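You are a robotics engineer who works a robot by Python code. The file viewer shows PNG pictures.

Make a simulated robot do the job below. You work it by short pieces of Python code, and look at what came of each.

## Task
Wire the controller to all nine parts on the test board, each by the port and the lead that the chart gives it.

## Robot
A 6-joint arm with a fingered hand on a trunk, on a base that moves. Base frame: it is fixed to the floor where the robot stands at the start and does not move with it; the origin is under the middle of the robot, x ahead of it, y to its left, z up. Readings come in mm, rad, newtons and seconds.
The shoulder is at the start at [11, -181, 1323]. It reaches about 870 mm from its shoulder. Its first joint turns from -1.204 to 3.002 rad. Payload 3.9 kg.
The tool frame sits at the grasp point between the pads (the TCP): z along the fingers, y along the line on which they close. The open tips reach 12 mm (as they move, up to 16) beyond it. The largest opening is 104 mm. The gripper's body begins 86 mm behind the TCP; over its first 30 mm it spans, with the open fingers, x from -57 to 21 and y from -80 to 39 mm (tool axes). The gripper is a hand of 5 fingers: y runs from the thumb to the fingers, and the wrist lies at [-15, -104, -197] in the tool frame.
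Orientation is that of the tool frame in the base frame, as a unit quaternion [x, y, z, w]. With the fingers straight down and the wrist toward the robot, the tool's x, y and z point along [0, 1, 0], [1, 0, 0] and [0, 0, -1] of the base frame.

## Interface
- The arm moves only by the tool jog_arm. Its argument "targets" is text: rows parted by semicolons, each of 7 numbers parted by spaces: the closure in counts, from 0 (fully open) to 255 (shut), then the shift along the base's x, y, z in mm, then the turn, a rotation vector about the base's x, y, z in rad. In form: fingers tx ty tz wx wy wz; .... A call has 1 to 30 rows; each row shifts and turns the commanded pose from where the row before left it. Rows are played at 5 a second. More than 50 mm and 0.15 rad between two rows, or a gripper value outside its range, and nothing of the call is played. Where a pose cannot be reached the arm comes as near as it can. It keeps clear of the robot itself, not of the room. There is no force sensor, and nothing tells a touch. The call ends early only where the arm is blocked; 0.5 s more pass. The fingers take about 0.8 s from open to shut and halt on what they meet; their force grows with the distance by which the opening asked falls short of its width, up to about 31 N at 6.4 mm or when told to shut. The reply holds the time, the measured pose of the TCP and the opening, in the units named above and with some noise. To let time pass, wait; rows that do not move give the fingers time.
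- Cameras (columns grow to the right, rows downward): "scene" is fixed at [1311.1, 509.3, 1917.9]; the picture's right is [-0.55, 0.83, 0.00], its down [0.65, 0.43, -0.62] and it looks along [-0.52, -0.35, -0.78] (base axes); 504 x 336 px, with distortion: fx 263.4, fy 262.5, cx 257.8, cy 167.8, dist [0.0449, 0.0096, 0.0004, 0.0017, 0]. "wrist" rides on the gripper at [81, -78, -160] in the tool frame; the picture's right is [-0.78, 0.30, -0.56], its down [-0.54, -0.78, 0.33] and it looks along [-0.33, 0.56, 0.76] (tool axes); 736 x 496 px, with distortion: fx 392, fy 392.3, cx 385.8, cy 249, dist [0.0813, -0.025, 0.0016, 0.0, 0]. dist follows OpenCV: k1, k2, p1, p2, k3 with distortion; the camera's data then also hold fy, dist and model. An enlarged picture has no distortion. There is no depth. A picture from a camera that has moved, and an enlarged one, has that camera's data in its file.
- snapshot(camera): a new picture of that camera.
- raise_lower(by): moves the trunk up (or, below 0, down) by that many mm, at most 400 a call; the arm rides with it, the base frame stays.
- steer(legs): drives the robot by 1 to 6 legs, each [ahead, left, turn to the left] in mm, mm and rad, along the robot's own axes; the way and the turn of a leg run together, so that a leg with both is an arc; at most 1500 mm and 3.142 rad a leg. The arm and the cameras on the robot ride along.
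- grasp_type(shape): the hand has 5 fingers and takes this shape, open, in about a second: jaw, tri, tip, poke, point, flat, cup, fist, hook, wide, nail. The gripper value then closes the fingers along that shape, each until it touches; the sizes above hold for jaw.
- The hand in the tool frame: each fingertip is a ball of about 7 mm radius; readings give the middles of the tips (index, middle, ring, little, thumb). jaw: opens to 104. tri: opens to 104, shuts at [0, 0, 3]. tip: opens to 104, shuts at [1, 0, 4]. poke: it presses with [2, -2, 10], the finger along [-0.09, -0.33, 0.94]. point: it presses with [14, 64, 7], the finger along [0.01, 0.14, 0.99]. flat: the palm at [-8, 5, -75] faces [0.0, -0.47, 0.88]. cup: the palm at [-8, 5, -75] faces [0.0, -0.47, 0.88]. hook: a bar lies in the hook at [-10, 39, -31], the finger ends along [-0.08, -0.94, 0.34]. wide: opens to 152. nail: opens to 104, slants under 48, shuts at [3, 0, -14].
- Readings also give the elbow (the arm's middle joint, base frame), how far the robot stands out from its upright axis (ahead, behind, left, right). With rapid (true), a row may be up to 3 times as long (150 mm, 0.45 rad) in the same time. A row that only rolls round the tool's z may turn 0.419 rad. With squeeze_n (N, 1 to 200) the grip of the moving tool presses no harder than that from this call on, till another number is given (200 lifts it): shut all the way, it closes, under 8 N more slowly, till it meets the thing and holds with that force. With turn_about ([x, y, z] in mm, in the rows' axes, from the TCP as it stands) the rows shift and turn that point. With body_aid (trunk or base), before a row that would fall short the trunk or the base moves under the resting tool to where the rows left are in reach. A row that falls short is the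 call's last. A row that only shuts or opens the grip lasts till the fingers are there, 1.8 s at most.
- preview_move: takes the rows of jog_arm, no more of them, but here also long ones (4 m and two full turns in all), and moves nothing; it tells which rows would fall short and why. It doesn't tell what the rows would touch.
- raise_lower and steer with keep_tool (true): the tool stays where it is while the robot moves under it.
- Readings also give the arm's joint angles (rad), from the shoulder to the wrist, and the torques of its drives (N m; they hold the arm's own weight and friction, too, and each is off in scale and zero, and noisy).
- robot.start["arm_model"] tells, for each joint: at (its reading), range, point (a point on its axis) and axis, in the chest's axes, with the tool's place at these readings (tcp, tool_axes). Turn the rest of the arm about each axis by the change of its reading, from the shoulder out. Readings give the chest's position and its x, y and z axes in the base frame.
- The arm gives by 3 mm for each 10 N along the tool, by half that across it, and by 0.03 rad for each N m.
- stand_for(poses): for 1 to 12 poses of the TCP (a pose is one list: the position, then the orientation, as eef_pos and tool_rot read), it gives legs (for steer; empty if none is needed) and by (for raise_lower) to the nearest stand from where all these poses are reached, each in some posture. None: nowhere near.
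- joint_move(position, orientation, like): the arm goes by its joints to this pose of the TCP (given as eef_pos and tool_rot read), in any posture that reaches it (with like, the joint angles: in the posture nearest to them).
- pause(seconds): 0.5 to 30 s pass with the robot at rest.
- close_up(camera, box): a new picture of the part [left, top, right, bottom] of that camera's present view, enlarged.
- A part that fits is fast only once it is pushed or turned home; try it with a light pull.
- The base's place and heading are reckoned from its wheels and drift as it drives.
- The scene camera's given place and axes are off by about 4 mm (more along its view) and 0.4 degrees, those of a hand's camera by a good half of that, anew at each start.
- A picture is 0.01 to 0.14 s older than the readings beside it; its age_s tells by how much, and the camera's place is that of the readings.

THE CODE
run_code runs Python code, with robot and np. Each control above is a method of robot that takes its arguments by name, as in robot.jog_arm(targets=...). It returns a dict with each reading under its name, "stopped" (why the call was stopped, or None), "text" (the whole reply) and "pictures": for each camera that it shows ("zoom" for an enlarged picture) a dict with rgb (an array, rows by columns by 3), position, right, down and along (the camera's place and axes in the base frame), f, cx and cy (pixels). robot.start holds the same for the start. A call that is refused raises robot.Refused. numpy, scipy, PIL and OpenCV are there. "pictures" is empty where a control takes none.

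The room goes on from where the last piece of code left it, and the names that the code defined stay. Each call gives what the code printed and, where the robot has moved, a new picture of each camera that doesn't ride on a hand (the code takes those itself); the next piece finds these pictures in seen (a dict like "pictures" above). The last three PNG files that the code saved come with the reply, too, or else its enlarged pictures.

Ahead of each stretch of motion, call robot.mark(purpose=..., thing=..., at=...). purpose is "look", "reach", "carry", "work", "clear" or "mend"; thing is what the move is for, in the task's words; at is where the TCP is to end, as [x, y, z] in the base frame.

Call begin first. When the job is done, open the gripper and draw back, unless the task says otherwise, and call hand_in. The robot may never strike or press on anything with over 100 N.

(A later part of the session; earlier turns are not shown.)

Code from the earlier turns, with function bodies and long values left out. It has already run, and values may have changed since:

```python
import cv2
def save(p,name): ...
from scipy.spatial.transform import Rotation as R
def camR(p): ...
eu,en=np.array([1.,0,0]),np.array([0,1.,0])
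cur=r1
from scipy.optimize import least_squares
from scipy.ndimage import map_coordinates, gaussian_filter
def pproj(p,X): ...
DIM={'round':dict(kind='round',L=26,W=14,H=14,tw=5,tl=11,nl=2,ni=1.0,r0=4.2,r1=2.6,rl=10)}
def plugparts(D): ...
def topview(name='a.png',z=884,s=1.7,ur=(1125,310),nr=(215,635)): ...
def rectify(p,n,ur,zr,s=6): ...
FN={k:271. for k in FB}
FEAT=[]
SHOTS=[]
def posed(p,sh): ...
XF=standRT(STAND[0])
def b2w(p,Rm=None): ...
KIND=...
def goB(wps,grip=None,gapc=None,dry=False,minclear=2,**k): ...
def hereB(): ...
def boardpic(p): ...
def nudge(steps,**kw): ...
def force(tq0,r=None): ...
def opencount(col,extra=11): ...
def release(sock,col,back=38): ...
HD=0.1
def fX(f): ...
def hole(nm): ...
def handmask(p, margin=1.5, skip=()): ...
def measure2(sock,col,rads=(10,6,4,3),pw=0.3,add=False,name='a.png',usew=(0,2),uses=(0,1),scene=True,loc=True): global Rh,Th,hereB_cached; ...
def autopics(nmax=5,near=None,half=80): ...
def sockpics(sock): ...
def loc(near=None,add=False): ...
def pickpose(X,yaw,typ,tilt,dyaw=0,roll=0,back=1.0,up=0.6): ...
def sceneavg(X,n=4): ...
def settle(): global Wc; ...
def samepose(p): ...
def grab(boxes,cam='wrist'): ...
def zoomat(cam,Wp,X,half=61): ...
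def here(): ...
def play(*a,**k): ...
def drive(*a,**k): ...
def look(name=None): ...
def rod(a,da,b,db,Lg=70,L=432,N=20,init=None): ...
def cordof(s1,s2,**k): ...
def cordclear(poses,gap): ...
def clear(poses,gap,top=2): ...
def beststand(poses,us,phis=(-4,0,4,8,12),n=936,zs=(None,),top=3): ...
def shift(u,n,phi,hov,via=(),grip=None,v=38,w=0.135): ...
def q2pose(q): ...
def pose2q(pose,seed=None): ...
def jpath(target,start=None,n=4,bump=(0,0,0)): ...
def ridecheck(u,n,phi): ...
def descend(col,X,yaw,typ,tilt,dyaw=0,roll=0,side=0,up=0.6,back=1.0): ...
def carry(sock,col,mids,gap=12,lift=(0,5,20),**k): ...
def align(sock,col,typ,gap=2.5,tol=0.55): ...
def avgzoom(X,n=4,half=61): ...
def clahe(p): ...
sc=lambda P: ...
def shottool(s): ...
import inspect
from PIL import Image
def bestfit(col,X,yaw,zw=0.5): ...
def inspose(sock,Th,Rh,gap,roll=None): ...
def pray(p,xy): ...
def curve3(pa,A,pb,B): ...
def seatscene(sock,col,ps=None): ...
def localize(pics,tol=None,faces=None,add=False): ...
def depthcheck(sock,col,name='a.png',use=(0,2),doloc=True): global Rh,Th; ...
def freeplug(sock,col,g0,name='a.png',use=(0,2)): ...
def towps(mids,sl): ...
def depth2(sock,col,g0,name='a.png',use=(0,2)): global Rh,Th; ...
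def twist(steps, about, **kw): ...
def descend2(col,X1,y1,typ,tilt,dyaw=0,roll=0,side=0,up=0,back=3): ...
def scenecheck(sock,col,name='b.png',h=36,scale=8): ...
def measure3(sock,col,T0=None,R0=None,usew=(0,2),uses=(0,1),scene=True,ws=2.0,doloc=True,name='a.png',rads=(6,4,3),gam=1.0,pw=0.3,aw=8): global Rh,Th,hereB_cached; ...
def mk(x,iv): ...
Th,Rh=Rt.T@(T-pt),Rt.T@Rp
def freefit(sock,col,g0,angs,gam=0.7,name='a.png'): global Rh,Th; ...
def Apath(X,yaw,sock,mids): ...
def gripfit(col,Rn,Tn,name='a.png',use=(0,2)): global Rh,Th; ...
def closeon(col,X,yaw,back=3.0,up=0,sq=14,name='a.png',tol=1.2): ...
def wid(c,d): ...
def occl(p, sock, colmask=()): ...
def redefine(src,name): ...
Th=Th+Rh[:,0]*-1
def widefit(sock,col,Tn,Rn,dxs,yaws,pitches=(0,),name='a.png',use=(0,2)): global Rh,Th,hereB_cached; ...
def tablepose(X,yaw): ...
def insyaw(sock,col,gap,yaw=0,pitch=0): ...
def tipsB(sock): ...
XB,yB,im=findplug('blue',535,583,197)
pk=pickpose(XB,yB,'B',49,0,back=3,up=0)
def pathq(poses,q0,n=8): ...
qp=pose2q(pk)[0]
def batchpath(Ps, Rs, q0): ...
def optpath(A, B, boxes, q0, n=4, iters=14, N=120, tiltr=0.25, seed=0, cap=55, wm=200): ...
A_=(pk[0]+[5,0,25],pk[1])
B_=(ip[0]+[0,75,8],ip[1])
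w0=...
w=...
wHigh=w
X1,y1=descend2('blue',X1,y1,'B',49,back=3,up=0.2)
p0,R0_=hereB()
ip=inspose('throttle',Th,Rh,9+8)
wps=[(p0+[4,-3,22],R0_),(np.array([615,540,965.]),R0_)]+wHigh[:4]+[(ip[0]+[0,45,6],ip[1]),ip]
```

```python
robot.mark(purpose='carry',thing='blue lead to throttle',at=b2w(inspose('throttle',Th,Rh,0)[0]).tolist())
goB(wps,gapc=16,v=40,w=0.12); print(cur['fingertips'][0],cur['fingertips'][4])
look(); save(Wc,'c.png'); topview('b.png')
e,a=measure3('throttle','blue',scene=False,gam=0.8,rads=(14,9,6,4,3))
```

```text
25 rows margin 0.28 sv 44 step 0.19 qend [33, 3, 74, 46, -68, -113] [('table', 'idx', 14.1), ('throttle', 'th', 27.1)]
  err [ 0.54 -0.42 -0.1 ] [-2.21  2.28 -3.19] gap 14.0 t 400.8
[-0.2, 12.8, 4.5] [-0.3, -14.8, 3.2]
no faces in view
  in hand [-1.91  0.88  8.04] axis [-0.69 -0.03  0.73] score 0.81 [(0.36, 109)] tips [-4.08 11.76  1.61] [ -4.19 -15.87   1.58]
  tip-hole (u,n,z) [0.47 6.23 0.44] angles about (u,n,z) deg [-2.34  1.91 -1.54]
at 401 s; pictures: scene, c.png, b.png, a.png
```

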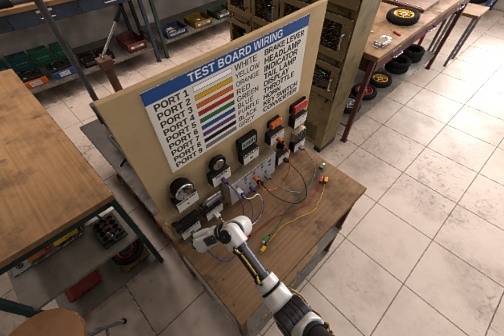

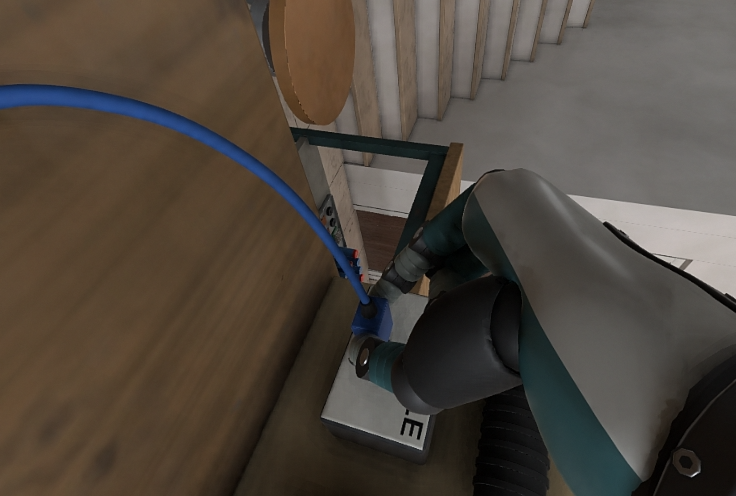

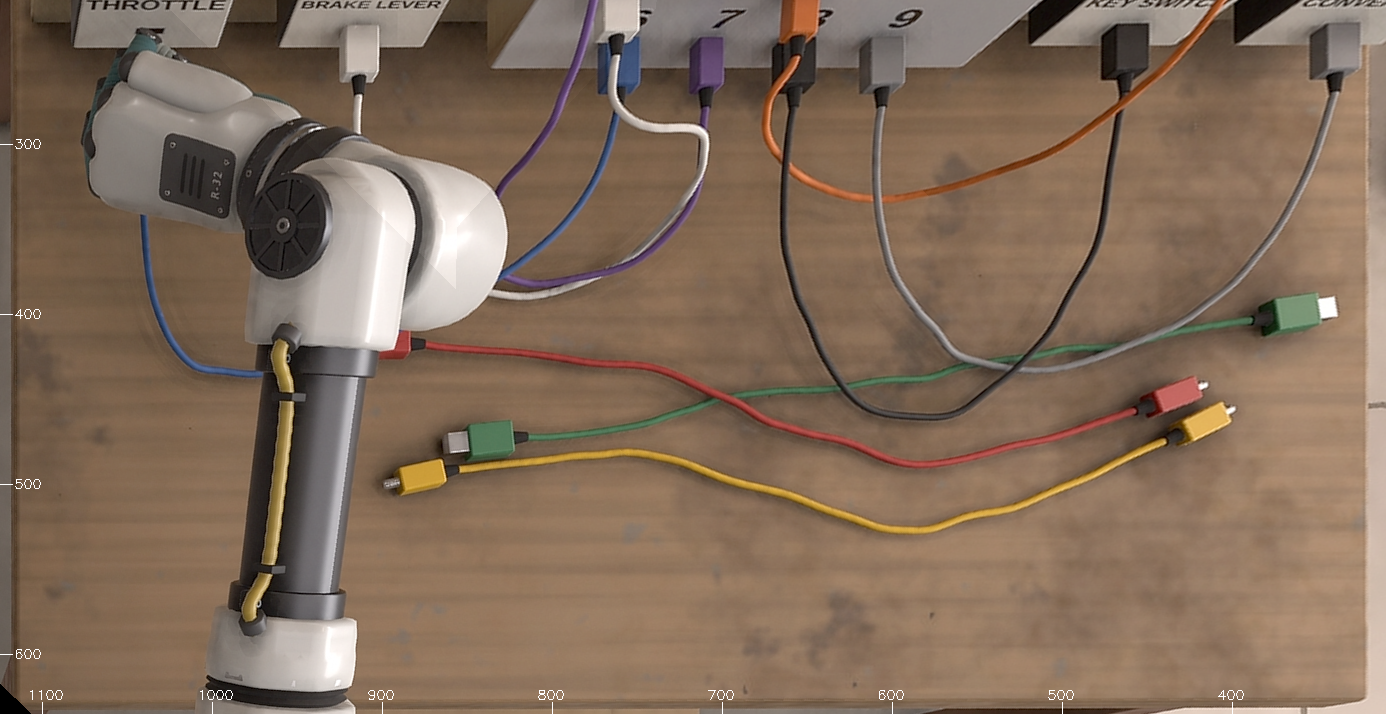

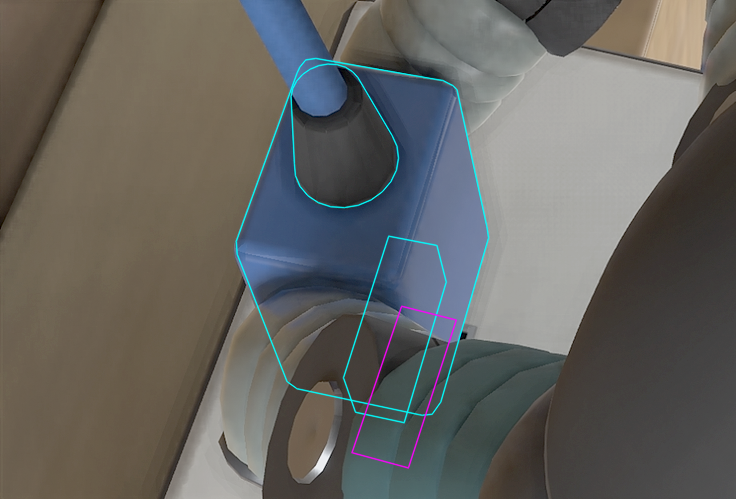

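```python
h=hole('throttle'); ur=(h[0]-42,h[0]+42); zr=(h[2]-20,h[2]+38); cand=[]
for si,sh in enumerate(SHOTS):
    if sh['stand']=='scene' or 'pics' not in sh or not any(FEAT[o[0]]['name']=='throttle' for o in sh['obs']): continue
    for pi_,p in enumerate(sh['pics']):
        q=posed(p,sh); im,ok=rectify(q,FN['throttle'],ur,zr,2)
        if im is not None:
            v=h-q['position']; cand.append((ok.mean()*min(1,q['f']/np.linalg.norm(v)/8)*abs(v[1])/np.linalg.norm(v),si,pi_,ok.mean()))
cand.sort(reverse=True); print(cand[:5])
tq=posed(SHOTS[cand[0][1]]['pics'][cand[0][2]],SHOTS[cand[0][1]]); tim,tok=rectify(tq,FN['throttle'],ur,zr,8)
pc=boardpic(avgzoom(h+[-12,0,12],3,half=85)); cim,cok=rectify(pc,FN['throttle'],ur,zr,8)
Image.fromarray(np.hstack([tim,cim])).save('a.png'); Image.fromarray(pc['rgb']).save('b.png'); scenecheck('throttle','blue',name='c.png')
```

```text
[(np.float64(0.6374945865578331), 5, 0, np.float64(0.9983579638752053)), (np.float64(0.6106449569475089), 4, 0, np.float64(1.0)), (np.float64(0.5233097081913601), 72, 0, np.float64(0.8120894909688013)), (np.float64(0.5160419097739595), 61, 0, np.float64(0.7049466338259441)), (np.float64(0.36089889227545635), 28, 1, np.float64(0.8832614942528736))]
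at 401 s; pictures: a.png, b.png, c.png
```

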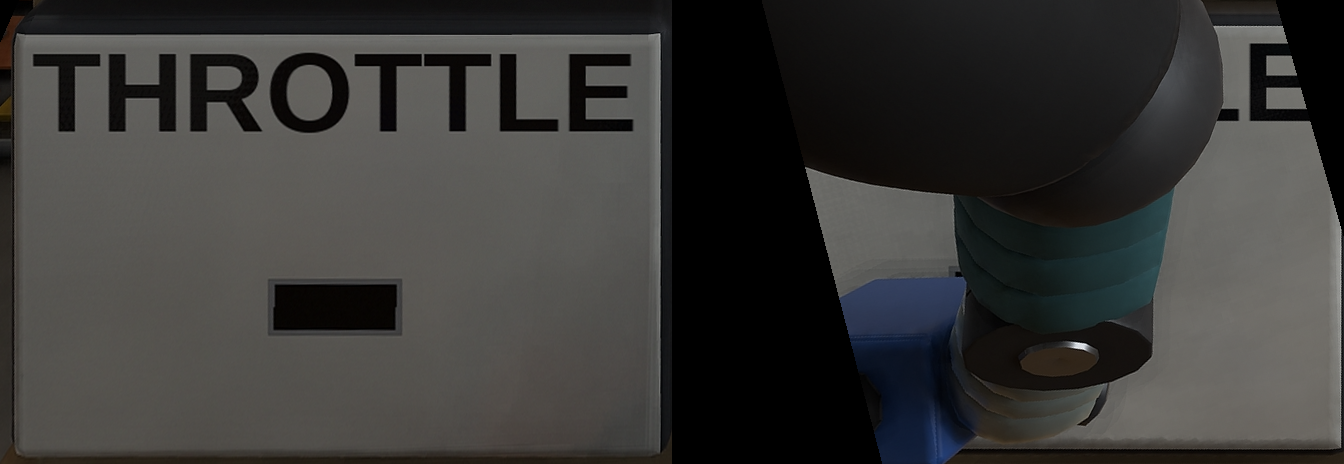

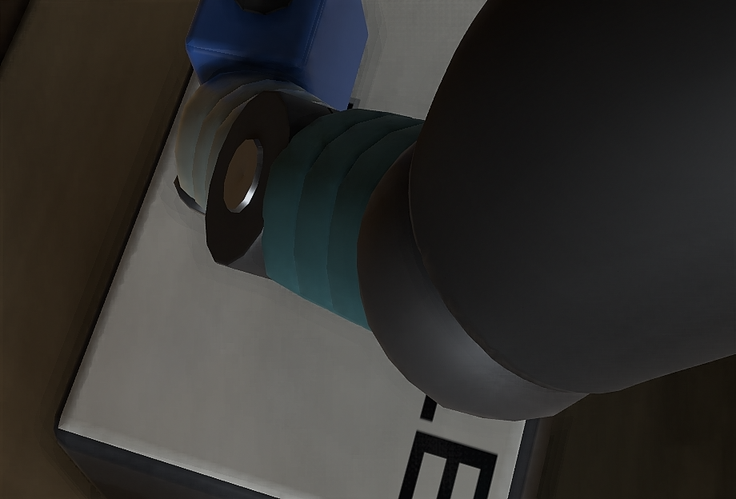

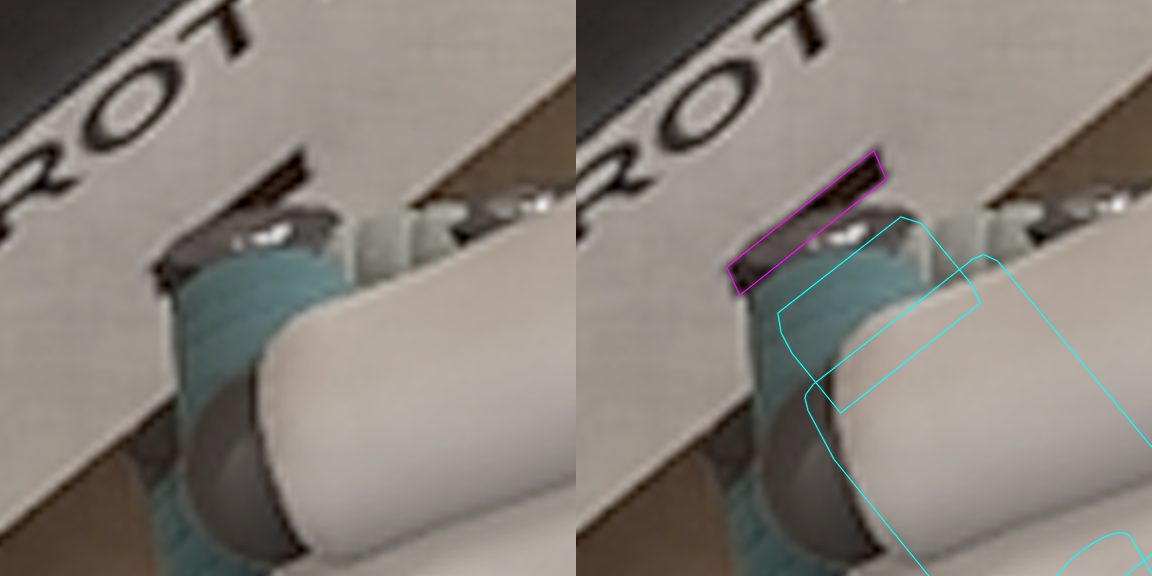

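```python
def faceedges(face,tq,ur,zr,s=8):
    h=hole(face); P=[]
    for plane,sel in ((FN[face],lambda u,z:(np.abs(u-h[0])>10)|(np.abs(z-h[2])>6)),(FN[face]+HD,lambda u,z:(np.abs(u-h[0])<8)&(np.abs(z-h[2])<3.2))):
        im,ok=rectify(tq,plane,ur,zr,s); g=gaussian_filter(np.sqrt(im.astype(float).mean(2)+4)*16,1.2); gy,gx=np.gradient(g); m=np.hypot(gx,gy)
        E=cv2.Canny(np.clip(g,0,255).astype(np.uint8),30,60); ys,xs=np.nonzero(E); n=np.c_[gx[ys,xs],gy[ys,xs]]/np.maximum(m[ys,xs],1e-6)[:,None]
        a,b,c_=[map_coordinates(m,[ys+t*n[:,1],xs+t*n[:,0]],order=1) for t in (-1,0,1)]; o=np.clip(0.5*(a-c_)/np.minimum(a-2*b+c_,-1e-6),-1,1)
        u=ur[1]-(xs+o*n[:,0])/s; z=zr[1]-(ys+o*n[:,1])/s; k=sel(u,z)&(b>6); P.append(np.c_[u,np.full(len(u),plane),z,-n[:,0],np.zeros(len(u)),-n[:,1]][k])
    return np.vstack([P[0][::3],P[1]]),np.r_[np.ones(len(P[0][::3])),np.full(len(P[1]),2.0)]
def edgeloc(face,EP,EW,col,rads=(22,12,6,3),name=None):
    global XF
    look(); h=hole(face); pics=[avgzoom(h+np.array(d),2,half=70) for d in ((12,0,0),(-28,0,18),(-25,0,-12))]; pt,Rt=hereB(); B=[boardpic(p) for p in pics]; pc=B[0]['position']; Rc=camR(B[0]); x=np.zeros(6); parts=plugparts(DIM[KIND[col]])
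    def cam(x,p): q=dict(p); Rn=Rc@R.from_rotvec(x[3:]).as_matrix().T; q.update(position=pc+x[:3],right=Rn[0],down=Rn[1],along=Rn[2]); return q
    for rad in rads:
        obs=[]
        for p in B:
            q=cam(x,p); a=pproj(q,EP[:,:3]); t3=np.cross(EP[:,3:],en); tg=pproj(q,EP[:,:3]+0.1*t3)-a; nn=np.c_[-tg[:,1],tg[:,0]]; nn/=np.linalg.norm(nn,axis=1)[:,None]; nn*=np.sign(((pproj(q,EP[:,:3]+0.1*EP[:,3:])-a)*nn).sum(1))[:,None]
            k=(a[:,0]>8)&(a[:,0]<728)&(a[:,1]>8)&(a[:,1]<488); g=gaussian_filter(np.sqrt(p['rgb'].astype(float).mean(2)+4)*16,1.0); ts=np.arange(-rad-1,rad+1.01,0.5)
            sat=np.ptp(gaussian_filter(p['rgb'].astype(float),(2,2,0)),axis=2)/(p['rgb'].mean(2)+10); white=np.percentile(g[sat<0.15],90)
            xy=a[k,None]+nn[k,None]*ts[None,:,None]; V=map_coordinates(g,[xy[...,1],xy[...,0]],order=1,mode='nearest'); G=V[:,4:]-V[:,:-4]; t=ts[2:-2]; j=np.clip((G*np.exp(-0.5*(t/rad)**2)).argmax(1),1,len(t)-2); i=np.arange(k.sum())
            o=np.clip(0.5*(G[i,j-1]-G[i,j+1])/np.minimum(G[i,j-1]-2*G[i,j]+G[i,j+1],-1e-6),-1,1)*0.5; e=a[k]+nn[k]*(t[j]+o)[:,None]
            w=np.clip((G[i,j]-12)/20,0,1)*EW[k]; hi=e+nn[k]*3; w*=(map_coordinates(g,[hi[:,1],hi[:,0]],order=1,mode='nearest')>0.72*white)&(map_coordinates(sat,[hi[:,1],hi[:,0]],order=1,mode='nearest')<0.2)
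            obs.append((EP[k,:3][w>0],e[w>0],nn[k][w>0],w[w>0]))
        sc=max(0.8,rad/5)
        def rs(x): return [((pproj(cam(x,p),P)-e)*n).sum(1) for p,(P,e,n,w) in zip(B,obs)]
        def res(x): d=np.concatenate(rs(x)); return np.r_[np.concatenate([o[3] for o in obs])*np.sign(d)*sc*np.sqrt(np.log1p((d/sc)**2))*0.4,x[:3]/3,x[3:]/0.003]
        x=least_squares(res,x,x_scale='jac').x
    d=np.concatenate(rs(x)); print('  edgeloc n',len(d),'inl',(np.abs(d)<1.2).sum(),'med %.2f'%np.median(np.abs(d)),'shift',x[:3],x[3:]*1000)
    Rd=R.from_rotvec(x[3:]).as_matrix(); XF=(Rd@XF[0],Rd@(XF[1]-pc)+pc+x[:3])
    if name:
        ims=[]
        for p,(P,e,n,w),r_ in zip(B,obs,rs(x)):
            im=(255*(p['rgb']/255.)**0.7).astype(np.uint8).copy()
            for a,rr in zip(pproj(cam(x,p),P),r_): cv2.circle(im,tuple(np.round(a).astype(int).tolist()),1,(0,255,0) if abs(rr)<1.2 else (255,0,0),-1)
            ims.append(im)
        Image.fromarray(np.hstack(ims[:2])).save(name)
EP,EW=faceedges('throttle',tq,(h[0]-41.5,h[0]+41.5),(h[2]-19.8,h[2]+35)); print(len(EP))
edgeloc('throttle',EP,EW,'blue',name='b.png'); e,a=measure3('throttle','blue',scene=False,gam=0.8,doloc=False)
```

```text
2082
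  edgeloc n 869 inl 807 med 0.27 shift [-0.22 -1.3  -2.64] [-5.93 -0.24  7.41]
  in hand [-1.92  0.91  8.08] axis [-0.69 -0.03  0.73] score 0.81 [(0.37, 109)] tips [-4.11 11.73  1.63] [ -4.22 -15.9    1.61]
  tip-hole (u,n,z) [ 1.79  5.2  -1.  ] angles about (u,n,z) deg [-2.69  1.87 -1.13]
at 401 s; pictures: b.png, a.png
```

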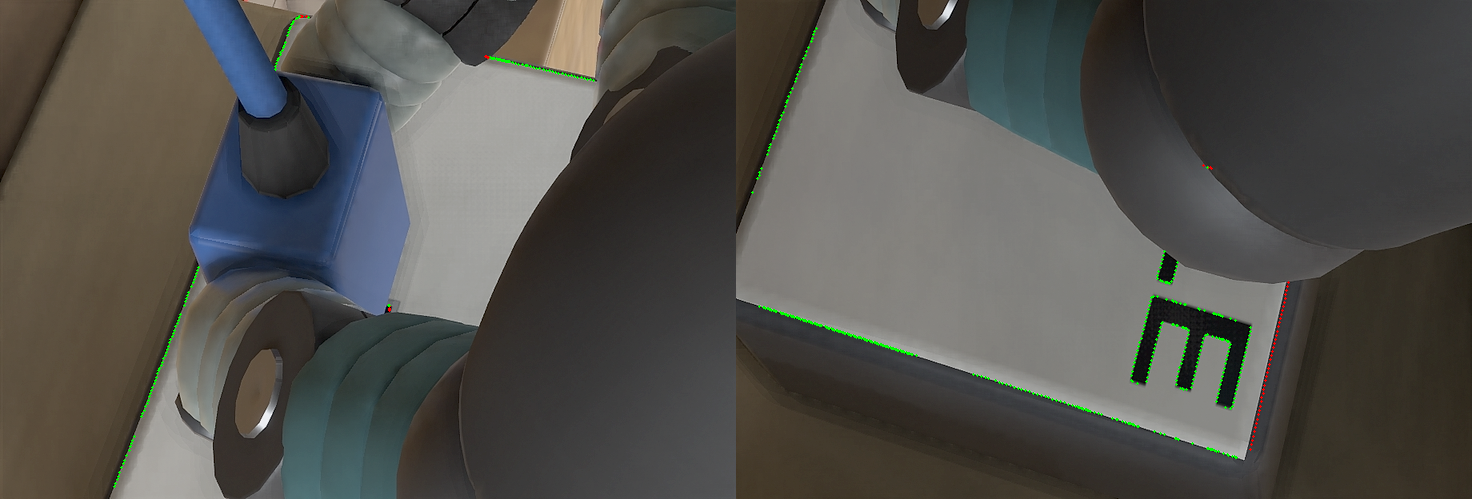

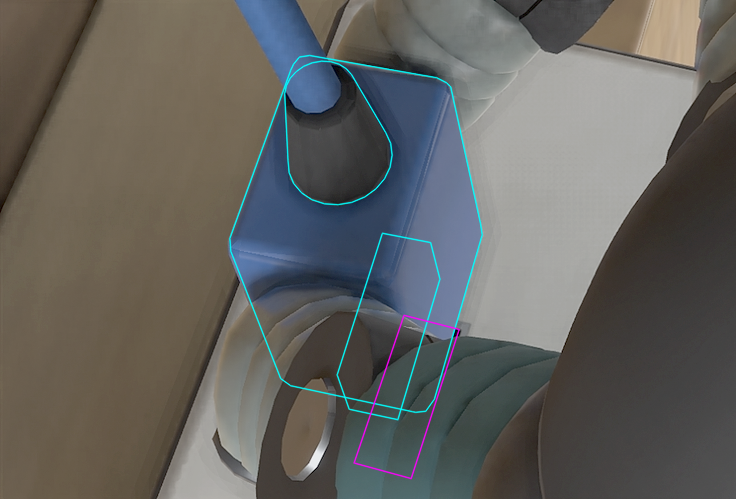

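```python
CAMT=np.array([81,-78,-160.]); 
src=inspect.getsource(measure3).replace("pw=0.3,aw=8):","pw=0.3,aw=8,Tref=None):").replace("x[:3]*pw,x[3:]*aw]","x[:3]*pw,x[3:]*aw,0 if Tref is None else 6*(np.linalg.norm(T0+R0@x[:3]-CAMT)-np.linalg.norm(Tref-CAMT))]"); redefine(src,'measure3')
Tb_=np.array([-1.3,0.34,6.75])
for gm in (0.6,1.0): e,a=measure3('throttle','blue',scene=False,gam=gm,doloc=False)
e,a=measure3('throttle','blue',scene=False,gam=0.8,doloc=False,Tref=Tb_)
```

```text
in hand [-1.95  0.94  8.15] axis [-0.69 -0.03  0.73] score 0.80 [(0.37, 109)] tips [-4.19 11.69  1.65] [ -4.29 -15.94   1.63]
  tip-hole (u,n,z) [ 1.82  5.13 -1.02] angles about (u,n,z) deg [-2.7   1.85 -1.14]
  in hand [-1.9   0.89  8.04] axis [-0.69 -0.03  0.73] score 0.81 [(0.37, 109)] tips [-4.07 11.75  1.62] [ -4.18 -15.88   1.59]
  tip-hole (u,n,z) [ 1.78  5.25 -0.99] angles about (u,n,z) deg [-2.68  1.87 -1.11]
  in hand [-1.33  0.23  6.84] axis [-0.68 -0.02  0.73] score 0.71 [(0.43, 114)] tips [-2.8  12.47  1.27] [ -3.   -15.16   1.13]
  tip-hole (u,n,z) [ 1.17  6.51 -0.76] angles about (u,n,z) deg [-2.38  2.11 -0.95]
at 401 s; pictures: a.png
```

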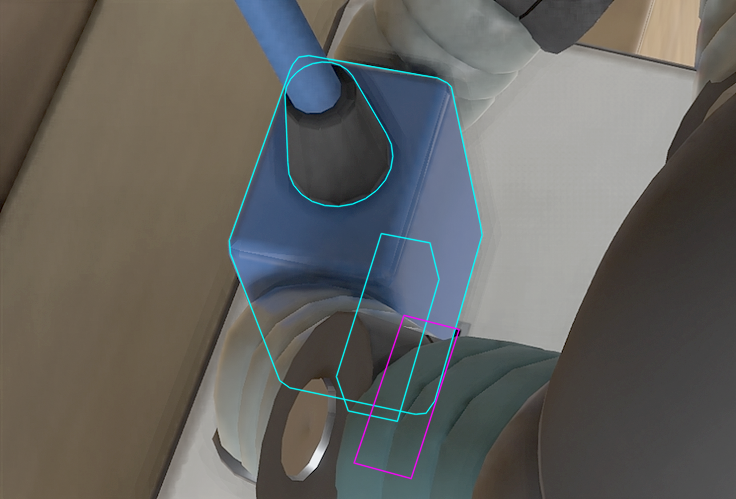

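```python
robot.mark(purpose='work',thing='blue lead into throttle',at=b2w(inspose('throttle',Th,Rh,0)[0]).tolist())
twist([(-0.9,-2.5,0.6,1.0,-0.9,0.5),(-0.45,-2.0,0.25,0.6,-0.6,0.3)],hole('throttle')+[1.3,6,-0.8])
edgeloc('throttle',EP,EW,'blue',name='b.png'); e,a=measure3('throttle','blue',scene=False,gam=0.8,doloc=False); e2,a=measure3('throttle','blue',scene=False,gam=0.8,doloc=False,Tref=Tb_)
```

```text
edgeloc n 857 inl 809 med 0.18 shift [-0.33 -0.86  0.54] [-2.01  0.22  2.37]
  in hand [-1.93  0.94  8.14] axis [-0.69 -0.03  0.73] score 0.81 [(0.37, 107)] tips [-4.23 11.67  1.68] [ -4.17 -15.96   1.62]
  tip-hole (u,n,z) [ 1.45  0.96 -0.32] angles about (u,n,z) deg [-1.39  0.47 -0.46]
  in hand [-1.32  0.23  6.85] axis [-0.68 -0.03  0.73] score 0.71 [(0.42, 112)] tips [-2.86 12.44  1.3 ] [ -2.9  -15.19   1.13]
  tip-hole (u,n,z) [ 0.77  2.31 -0.06] angles about (u,n,z) deg [-1.06  0.7  -0.25]
at 402 s; pictures: scene, b.png, a.png
```

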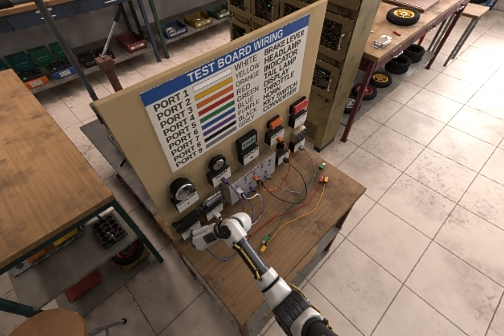

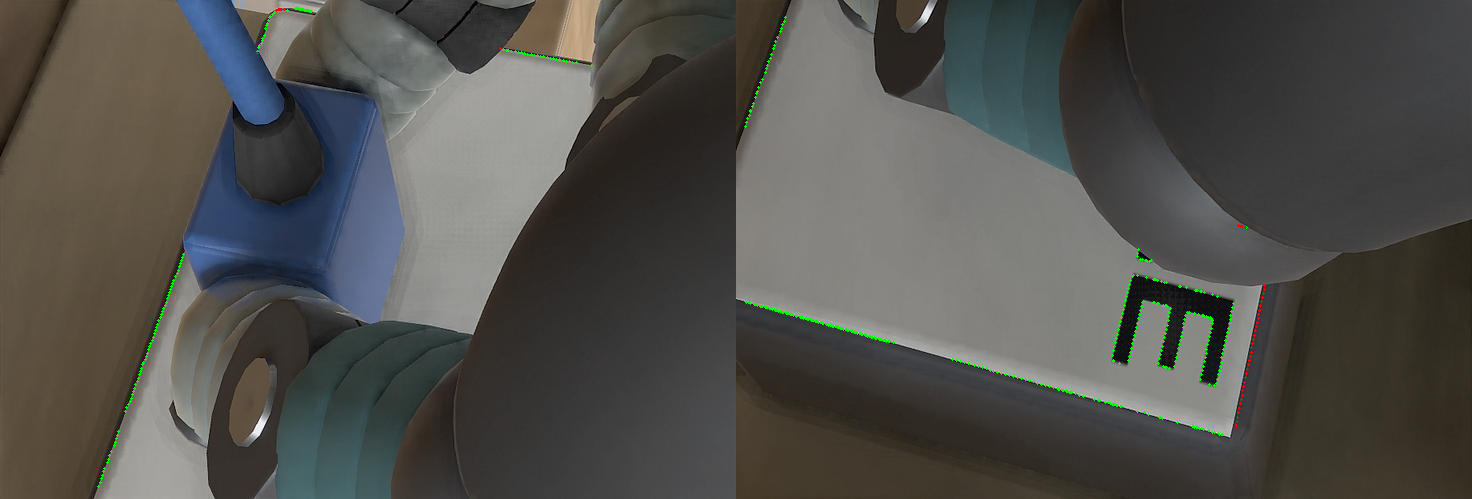

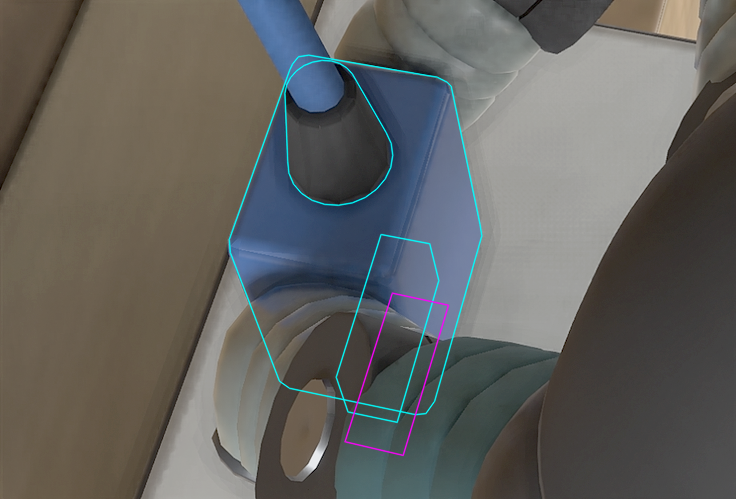

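```python
import inspect
edgeloc('throttle',EP,EW,'blue',name='e.png')
r=measure3('throttle','blue',doloc=False,Tref=Tb_)
print(r, Th)
```

```text
edgeloc n 858 inl 813 med 0.17 shift [-0.11 -0.05 -0.04] [-0.2   0.11  0.58]
<measure3272>:29: RuntimeWarning: Mean of empty slice.
  if best is None or sc>best[0]: best=(sc,x,[(round(float(np.sqrt((r_**2).mean())),2),len(r_)) for r_ in rs(x)])
  in hand [-1.32  0.23  6.85] axis [-0.68 -0.03  0.73] score 0.72 [(0.43, 112), (nan, 0)] tips [-2.85 12.44  1.31] [ -2.9  -15.19   1.13]
  tip-hole (u,n,z) [ 0.78  2.31 -0.06] angles about (u,n,z) deg [-1.09  0.72 -0.2 ]
(array([ 0.78,  2.31, -0.06]), array([-0.02,  0.01, -0.  ])) [-1.32  0.23  6.85]
at 402 s; pictures: e.png, a.png
```

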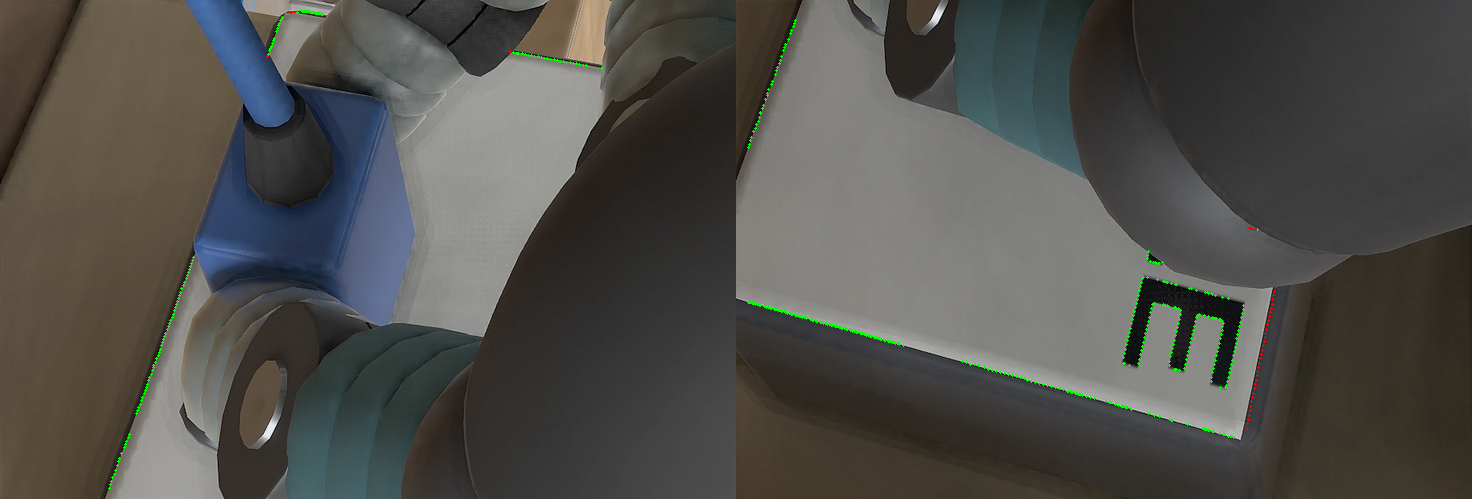

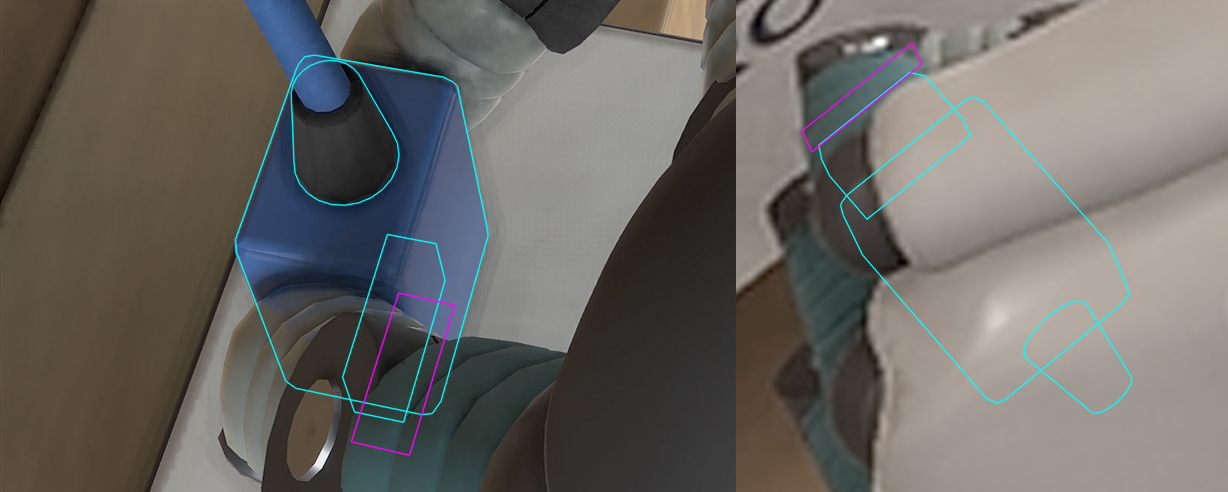

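```python
tq0=np.array(cur['joint torques'])
nudge([(-0.95,-0.6,0.15),(0,-1.4,0),(0,-1.5,0)])
edgeloc('throttle',EP,EW,'blue')
r=measure3('throttle','blue',doloc=False,Tref=Tb_,scene=False); tipsB('throttle')
```

```text
edgeloc n 750 inl 694 med 0.15 shift [ 1.13  0.03 -0.43] [-0.79 -1.05  0.33]
  in hand [-1.13  0.25  6.86] axis [-0.69 -0.03  0.73] score 0.79 [(0.35, 110)] tips [-2.74 12.44  1.3 ] [ -2.77 -15.19   1.49]
  tip-hole (u,n,z) [-1.64 -0.86 -0.16] angles about (u,n,z) deg [-1.31 -0.03 -0.27]
  tips rel. hole [array([10.9, 23.9,  0.6]), array([-16.7,  24. ,   0.8])] TCP [-2.  27.   3.1] F [ 0.18 -0.92 -0.5 ]
at 403 s; pictures: scene, a.png
```

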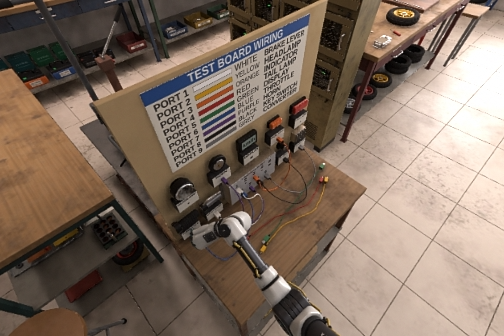

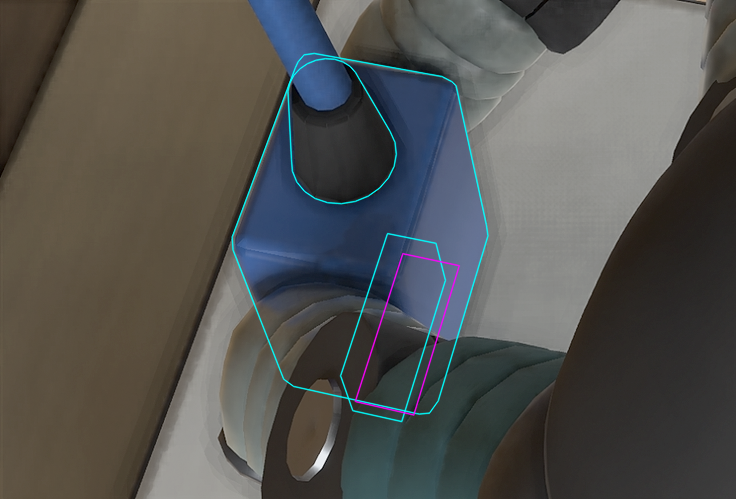

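```python
settle()
for k in range(2):
    edgeloc('throttle',EP,EW,'blue',name='e.png')
    r=measure3('throttle','blue',doloc=False,Tref=Tb_,scene=False); tipsB('throttle')
print(DIM['flat'])
```

```text
edgeloc n 751 inl 702 med 0.15 shift [ 0.05  0.04 -0.06] [-0.26 -0.13 -0.26]
  in hand [-1.13  0.25  6.86] axis [-0.69 -0.03  0.73] score 0.79 [(0.35, 107)] tips [-2.74 12.44  1.29] [ -2.76 -15.19   1.49]
  tip-hole (u,n,z) [-1.64 -0.84 -0.16] angles about (u,n,z) deg [-1.32 -0.04 -0.29]
  tips rel. hole [array([10.9, 23.9,  0.6]), array([-16.7,  24. ,   0.8])] TCP [-2.  27.   3.1] F [ 0.18 -0.92 -0.5 ]
  edgeloc n 752 inl 703 med 0.15 shift [ 0.01  0.03 -0.04] [-0.19 -0.03 -0.09]
  in hand [-1.13  0.25  6.86] axis [-0.69 -0.03  0.73] score 0.79 [(0.35, 110)] tips [-2.74 12.44  1.3 ] [ -2.77 -15.19   1.49]
  tip-hole (u,n,z) [-1.64 -0.83 -0.15] angles about (u,n,z) deg [-1.33 -0.04 -0.29]
  tips rel. hole [array([10.9, 23.9,  0.6]), array([-16.7,  24. ,   0.8])] TCP [-2.  27.   3.1] F [ 0.18 -0.92 -0.49]
{'kind': 'rect', 'L': 26, 'W': 18.9, 'H': 14.0, 'tw': 14.0, 'tl': 9.0, 'nl': 2.0, 'ni': 0.85, 'r0': 4.2, 'r1': 2.75, 'rl': 10, 'b': 1.5, 'th': 4.55}
at 403 s; pictures: e.png, a.png
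```

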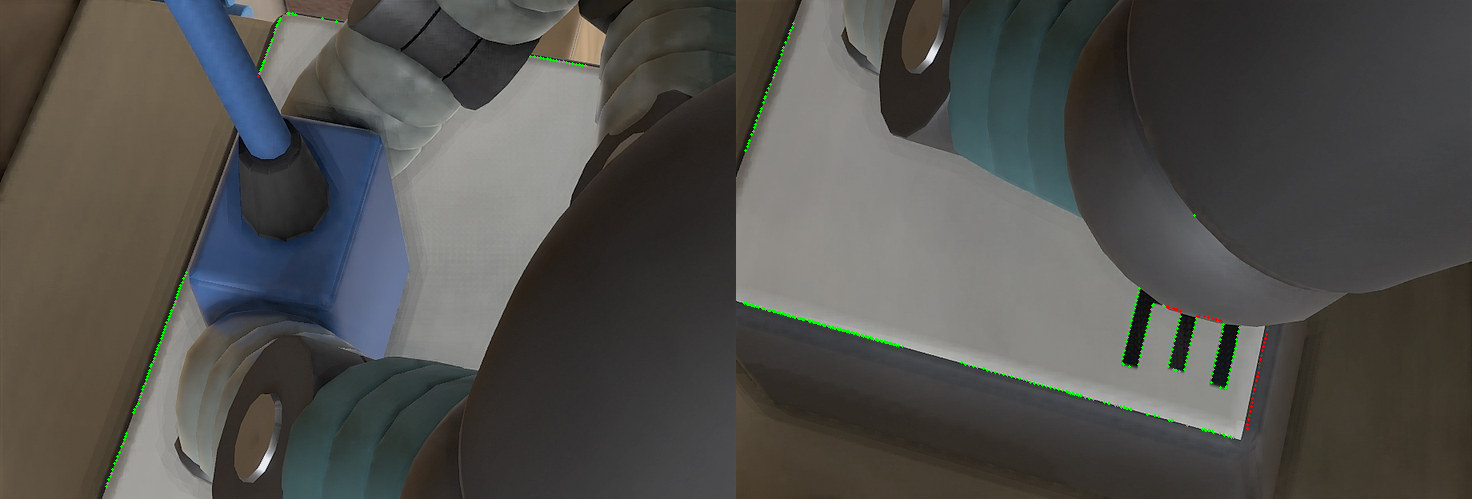

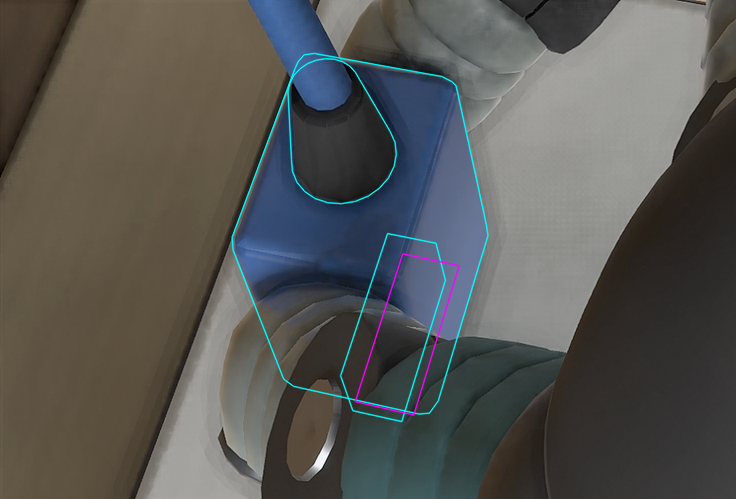

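```python
nudge([(1.3,0.2,0.1)])
for k in range(2):
    edgeloc('throttle',EP,EW,'blue')
r=measure3('throttle','blue',doloc=False,Tref=Tb_,scene=False); tipsB('throttle')
```

```text
edgeloc n 829 inl 787 med 0.16 shift [-1.01  0.05 -0.18] [-0.35 -1.35 -0.93]
  edgeloc n 841 inl 792 med 0.16 shift [-0.04  0.04 -0.06] [-0.2  -0.32  0.07]
  in hand [-1.1   0.08  6.99] axis [-0.68 -0.06  0.73] score 0.84 [(0.31, 110)] tips [-3.19 12.52  1.38] [ -2.35 -16.87   0.47]
  tip-hole (u,n,z) [-0.06 -1.06 -0.02] angles about (u,n,z) deg [-0.87 -0.1  -1.99]
  tips rel. hole [array([13.3, 23.7,  1. ]), array([-16.1,  23.9,   0.1])] TCP [ 0.4 26.9  3.5] F [ 0.67 -1.24 -0.71]
at 404 s; pictures: scene, a.png
```

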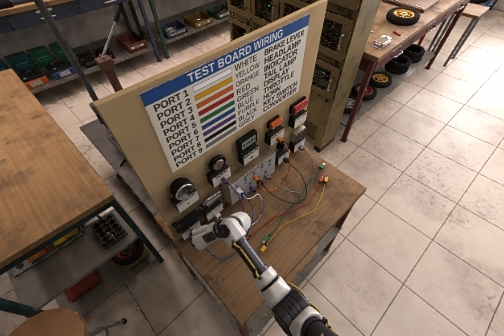

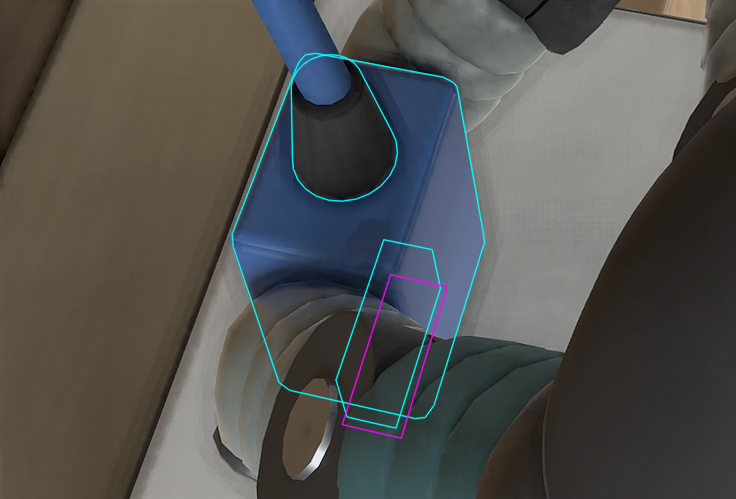

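```python
nudge([(-0.5,-1.3,0),(-0.1,-1.4,-0.05),(0,-1.3,-0.05)])
edgeloc('throttle',EP,EW,'blue')
r=measure3('throttle','blue',doloc=False,Tref=Tb_,scene=False); tipsB('throttle')
sv=(Th.copy(),Rh.copy()); g=depth2('throttle','blue',5,name='b.png')
```

```text
edgeloc n 768 inl 737 med 0.17 shift [0.46 1.47 0.22] [ 0.6   1.58 -1.  ]
  in hand [-1.28  0.21  6.8 ] axis [-0.69 -0.01  0.72] score 0.80 [(0.35, 117)] tips [-4.51 11.84 -0.21] [ -3.1  -16.87   0.12]
  tip-hole (u,n,z) [ 0.49 -3.98 -0.14] angles about (u,n,z) deg [-1.77  0.42  0.76]
  tips rel. hole [array([12. , 22.7, -1.3]), array([-16.7,  20.9,  -0.7])] TCP [-0.3 23.9  2.8] F [ 0.35 -4.27  0.  ]
no faces in view
  gap 5.84 off [ 0.02 -0.09] lean deg [-1.47  0.37  1.08] rms 0.19 score 0.84 tips [-3.61 12.38 -0.5 ] [ -2.36 -16.34  -0.14] F [ 0.35 -4.27  0.  ]
at 405 s; pictures: scene, a.png, b.png
```

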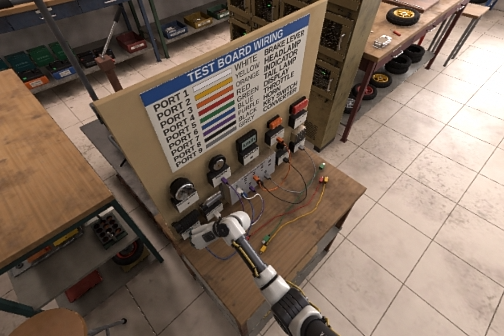

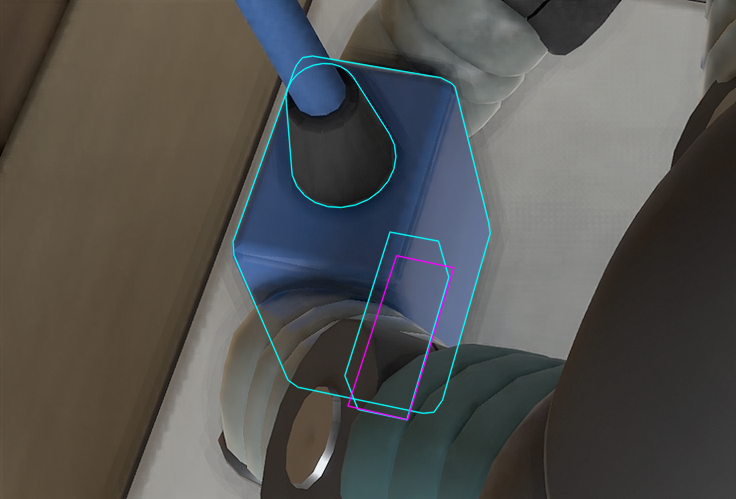

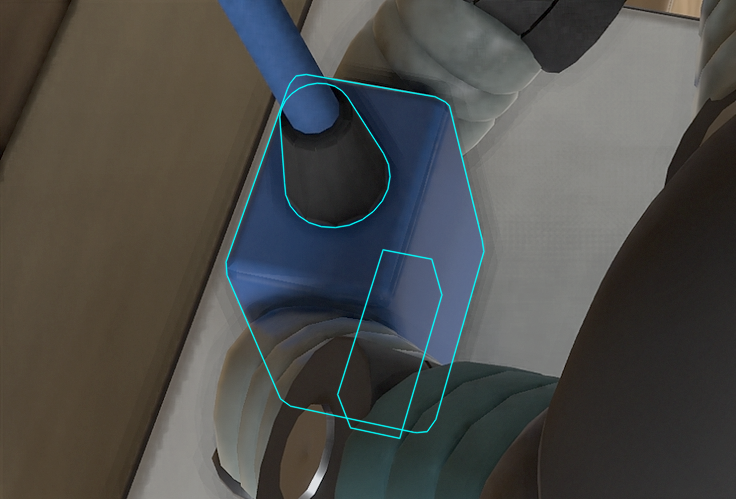

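```python
nudge([(-0.05,-1.75,-0.08)]*4)
edgeloc('throttle',EP,EW,'blue')
g=depth2('throttle','blue',2,name='b.png'); tipsB('throttle')
```

```text
edgeloc n 758 inl 706 med 0.14 shift [ 0.52 -1.39  0.37] [-1.12  0.12  1.16]
no faces in view
  gap 4.01 off [ 0.01 -0.1 ] lean deg [-2.33 -0.79  0.85] rms 0.27 score 0.82 tips [-2.46 12.35 -0.67] [ -2.16 -13.57   0.08] F [ -0.26 -10.82  -0.75]
  tips rel. hole [array([12.1, 19.6, -1.4]), array([-13.8,  18.9,  -1. ])] TCP [-0.2 20.8  2.7] F [ -0.26 -10.82  -0.75]
at 406 s; pictures: scene, b.png
```

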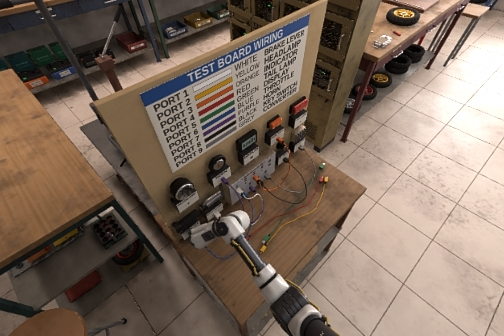

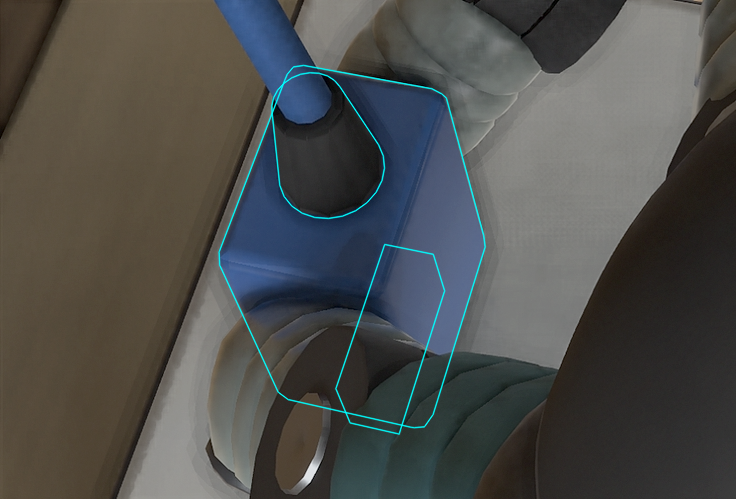

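```python
nudge([(0.0,-1.4,0.08)]*4)
edgeloc('throttle',EP,EW,'blue')
g=depth2('throttle','blue',1,name='b.png'); tipsB('throttle')
```

```text
edgeloc n 709 inl 676 med 0.15 shift [ 0.6  -1.03 -0.4 ] [ 0.77  0.29 -0.38]
no faces in view
  gap -0.40 off [0.06 0.03] lean deg [-0.73 -1.6   0.68] rms 0.25 score 0.82 tips [-2.2  12.13 -0.72] [ -1.77 -13.77   0.36] F [ -0.99 -12.63  -0.99]
  tips rel. hole [array([12. , 14.9, -0.5]), array([-13.9,  14.2,  -0.2])] TCP [-0.2 16.1  3.5] F [ -0.99 -12.63  -0.99]
at 407 s; pictures: scene, b.png
```

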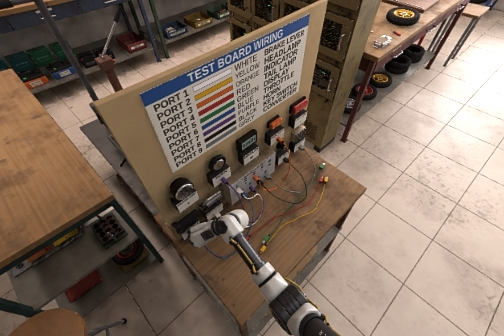

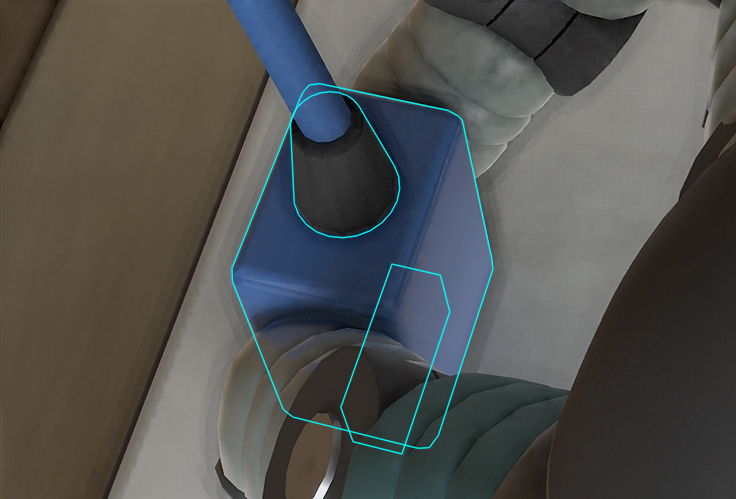

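```python
nudge([(0.0,-1.0,0.0)]*2)
edgeloc('throttle',EP,EW,'blue')
g=depth2('throttle','blue',0,name='b.png'); tipsB('throttle')
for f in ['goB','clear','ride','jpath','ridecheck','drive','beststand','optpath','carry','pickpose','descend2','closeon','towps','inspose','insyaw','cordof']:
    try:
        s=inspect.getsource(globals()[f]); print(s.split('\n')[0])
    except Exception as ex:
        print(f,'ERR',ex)
```

```text
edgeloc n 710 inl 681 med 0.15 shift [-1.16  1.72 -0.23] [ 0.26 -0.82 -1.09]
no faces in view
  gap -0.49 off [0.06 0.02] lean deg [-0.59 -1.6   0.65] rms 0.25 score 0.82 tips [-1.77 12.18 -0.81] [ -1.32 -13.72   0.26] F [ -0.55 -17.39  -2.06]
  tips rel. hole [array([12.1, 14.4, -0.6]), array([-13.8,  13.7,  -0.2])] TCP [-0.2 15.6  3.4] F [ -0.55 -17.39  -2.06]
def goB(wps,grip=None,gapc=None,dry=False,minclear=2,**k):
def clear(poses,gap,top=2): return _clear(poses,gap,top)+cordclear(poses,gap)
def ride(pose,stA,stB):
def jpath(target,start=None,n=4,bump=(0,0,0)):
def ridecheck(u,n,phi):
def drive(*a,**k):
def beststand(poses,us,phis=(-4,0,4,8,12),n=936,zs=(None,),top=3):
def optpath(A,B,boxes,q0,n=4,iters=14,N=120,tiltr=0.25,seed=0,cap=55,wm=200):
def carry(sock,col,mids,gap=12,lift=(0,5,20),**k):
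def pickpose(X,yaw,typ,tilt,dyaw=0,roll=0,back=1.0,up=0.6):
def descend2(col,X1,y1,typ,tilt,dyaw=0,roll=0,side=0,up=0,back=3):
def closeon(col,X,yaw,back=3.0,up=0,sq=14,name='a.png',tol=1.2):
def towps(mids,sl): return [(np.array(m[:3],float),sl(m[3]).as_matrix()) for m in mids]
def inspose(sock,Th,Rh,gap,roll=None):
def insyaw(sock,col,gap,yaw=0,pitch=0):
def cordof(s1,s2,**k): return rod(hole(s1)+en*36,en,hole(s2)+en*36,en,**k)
at 408 s; pictures: scene, b.png
```

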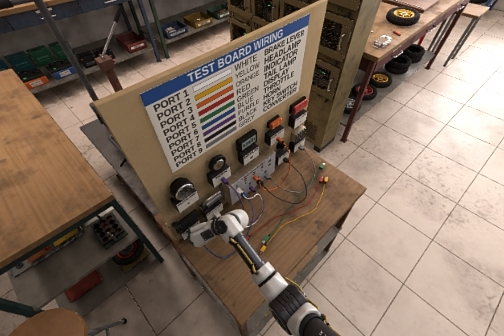

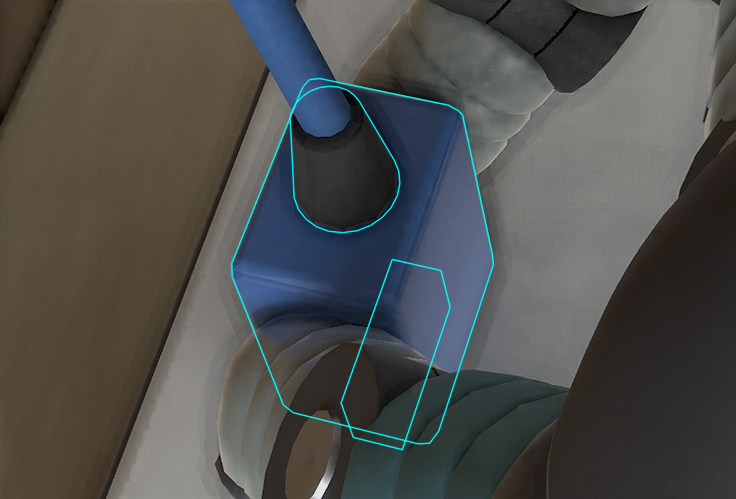

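```python
nudge([(0,4,0),(0,4,0.1)]); print(force(tq0)[0])
p0,R0_=release('throttle','blue')
save(Wc,'w.png')
```

```text
[-1.12 -2.38  1.32]
at 410 s; pictures: scene, w.png
```

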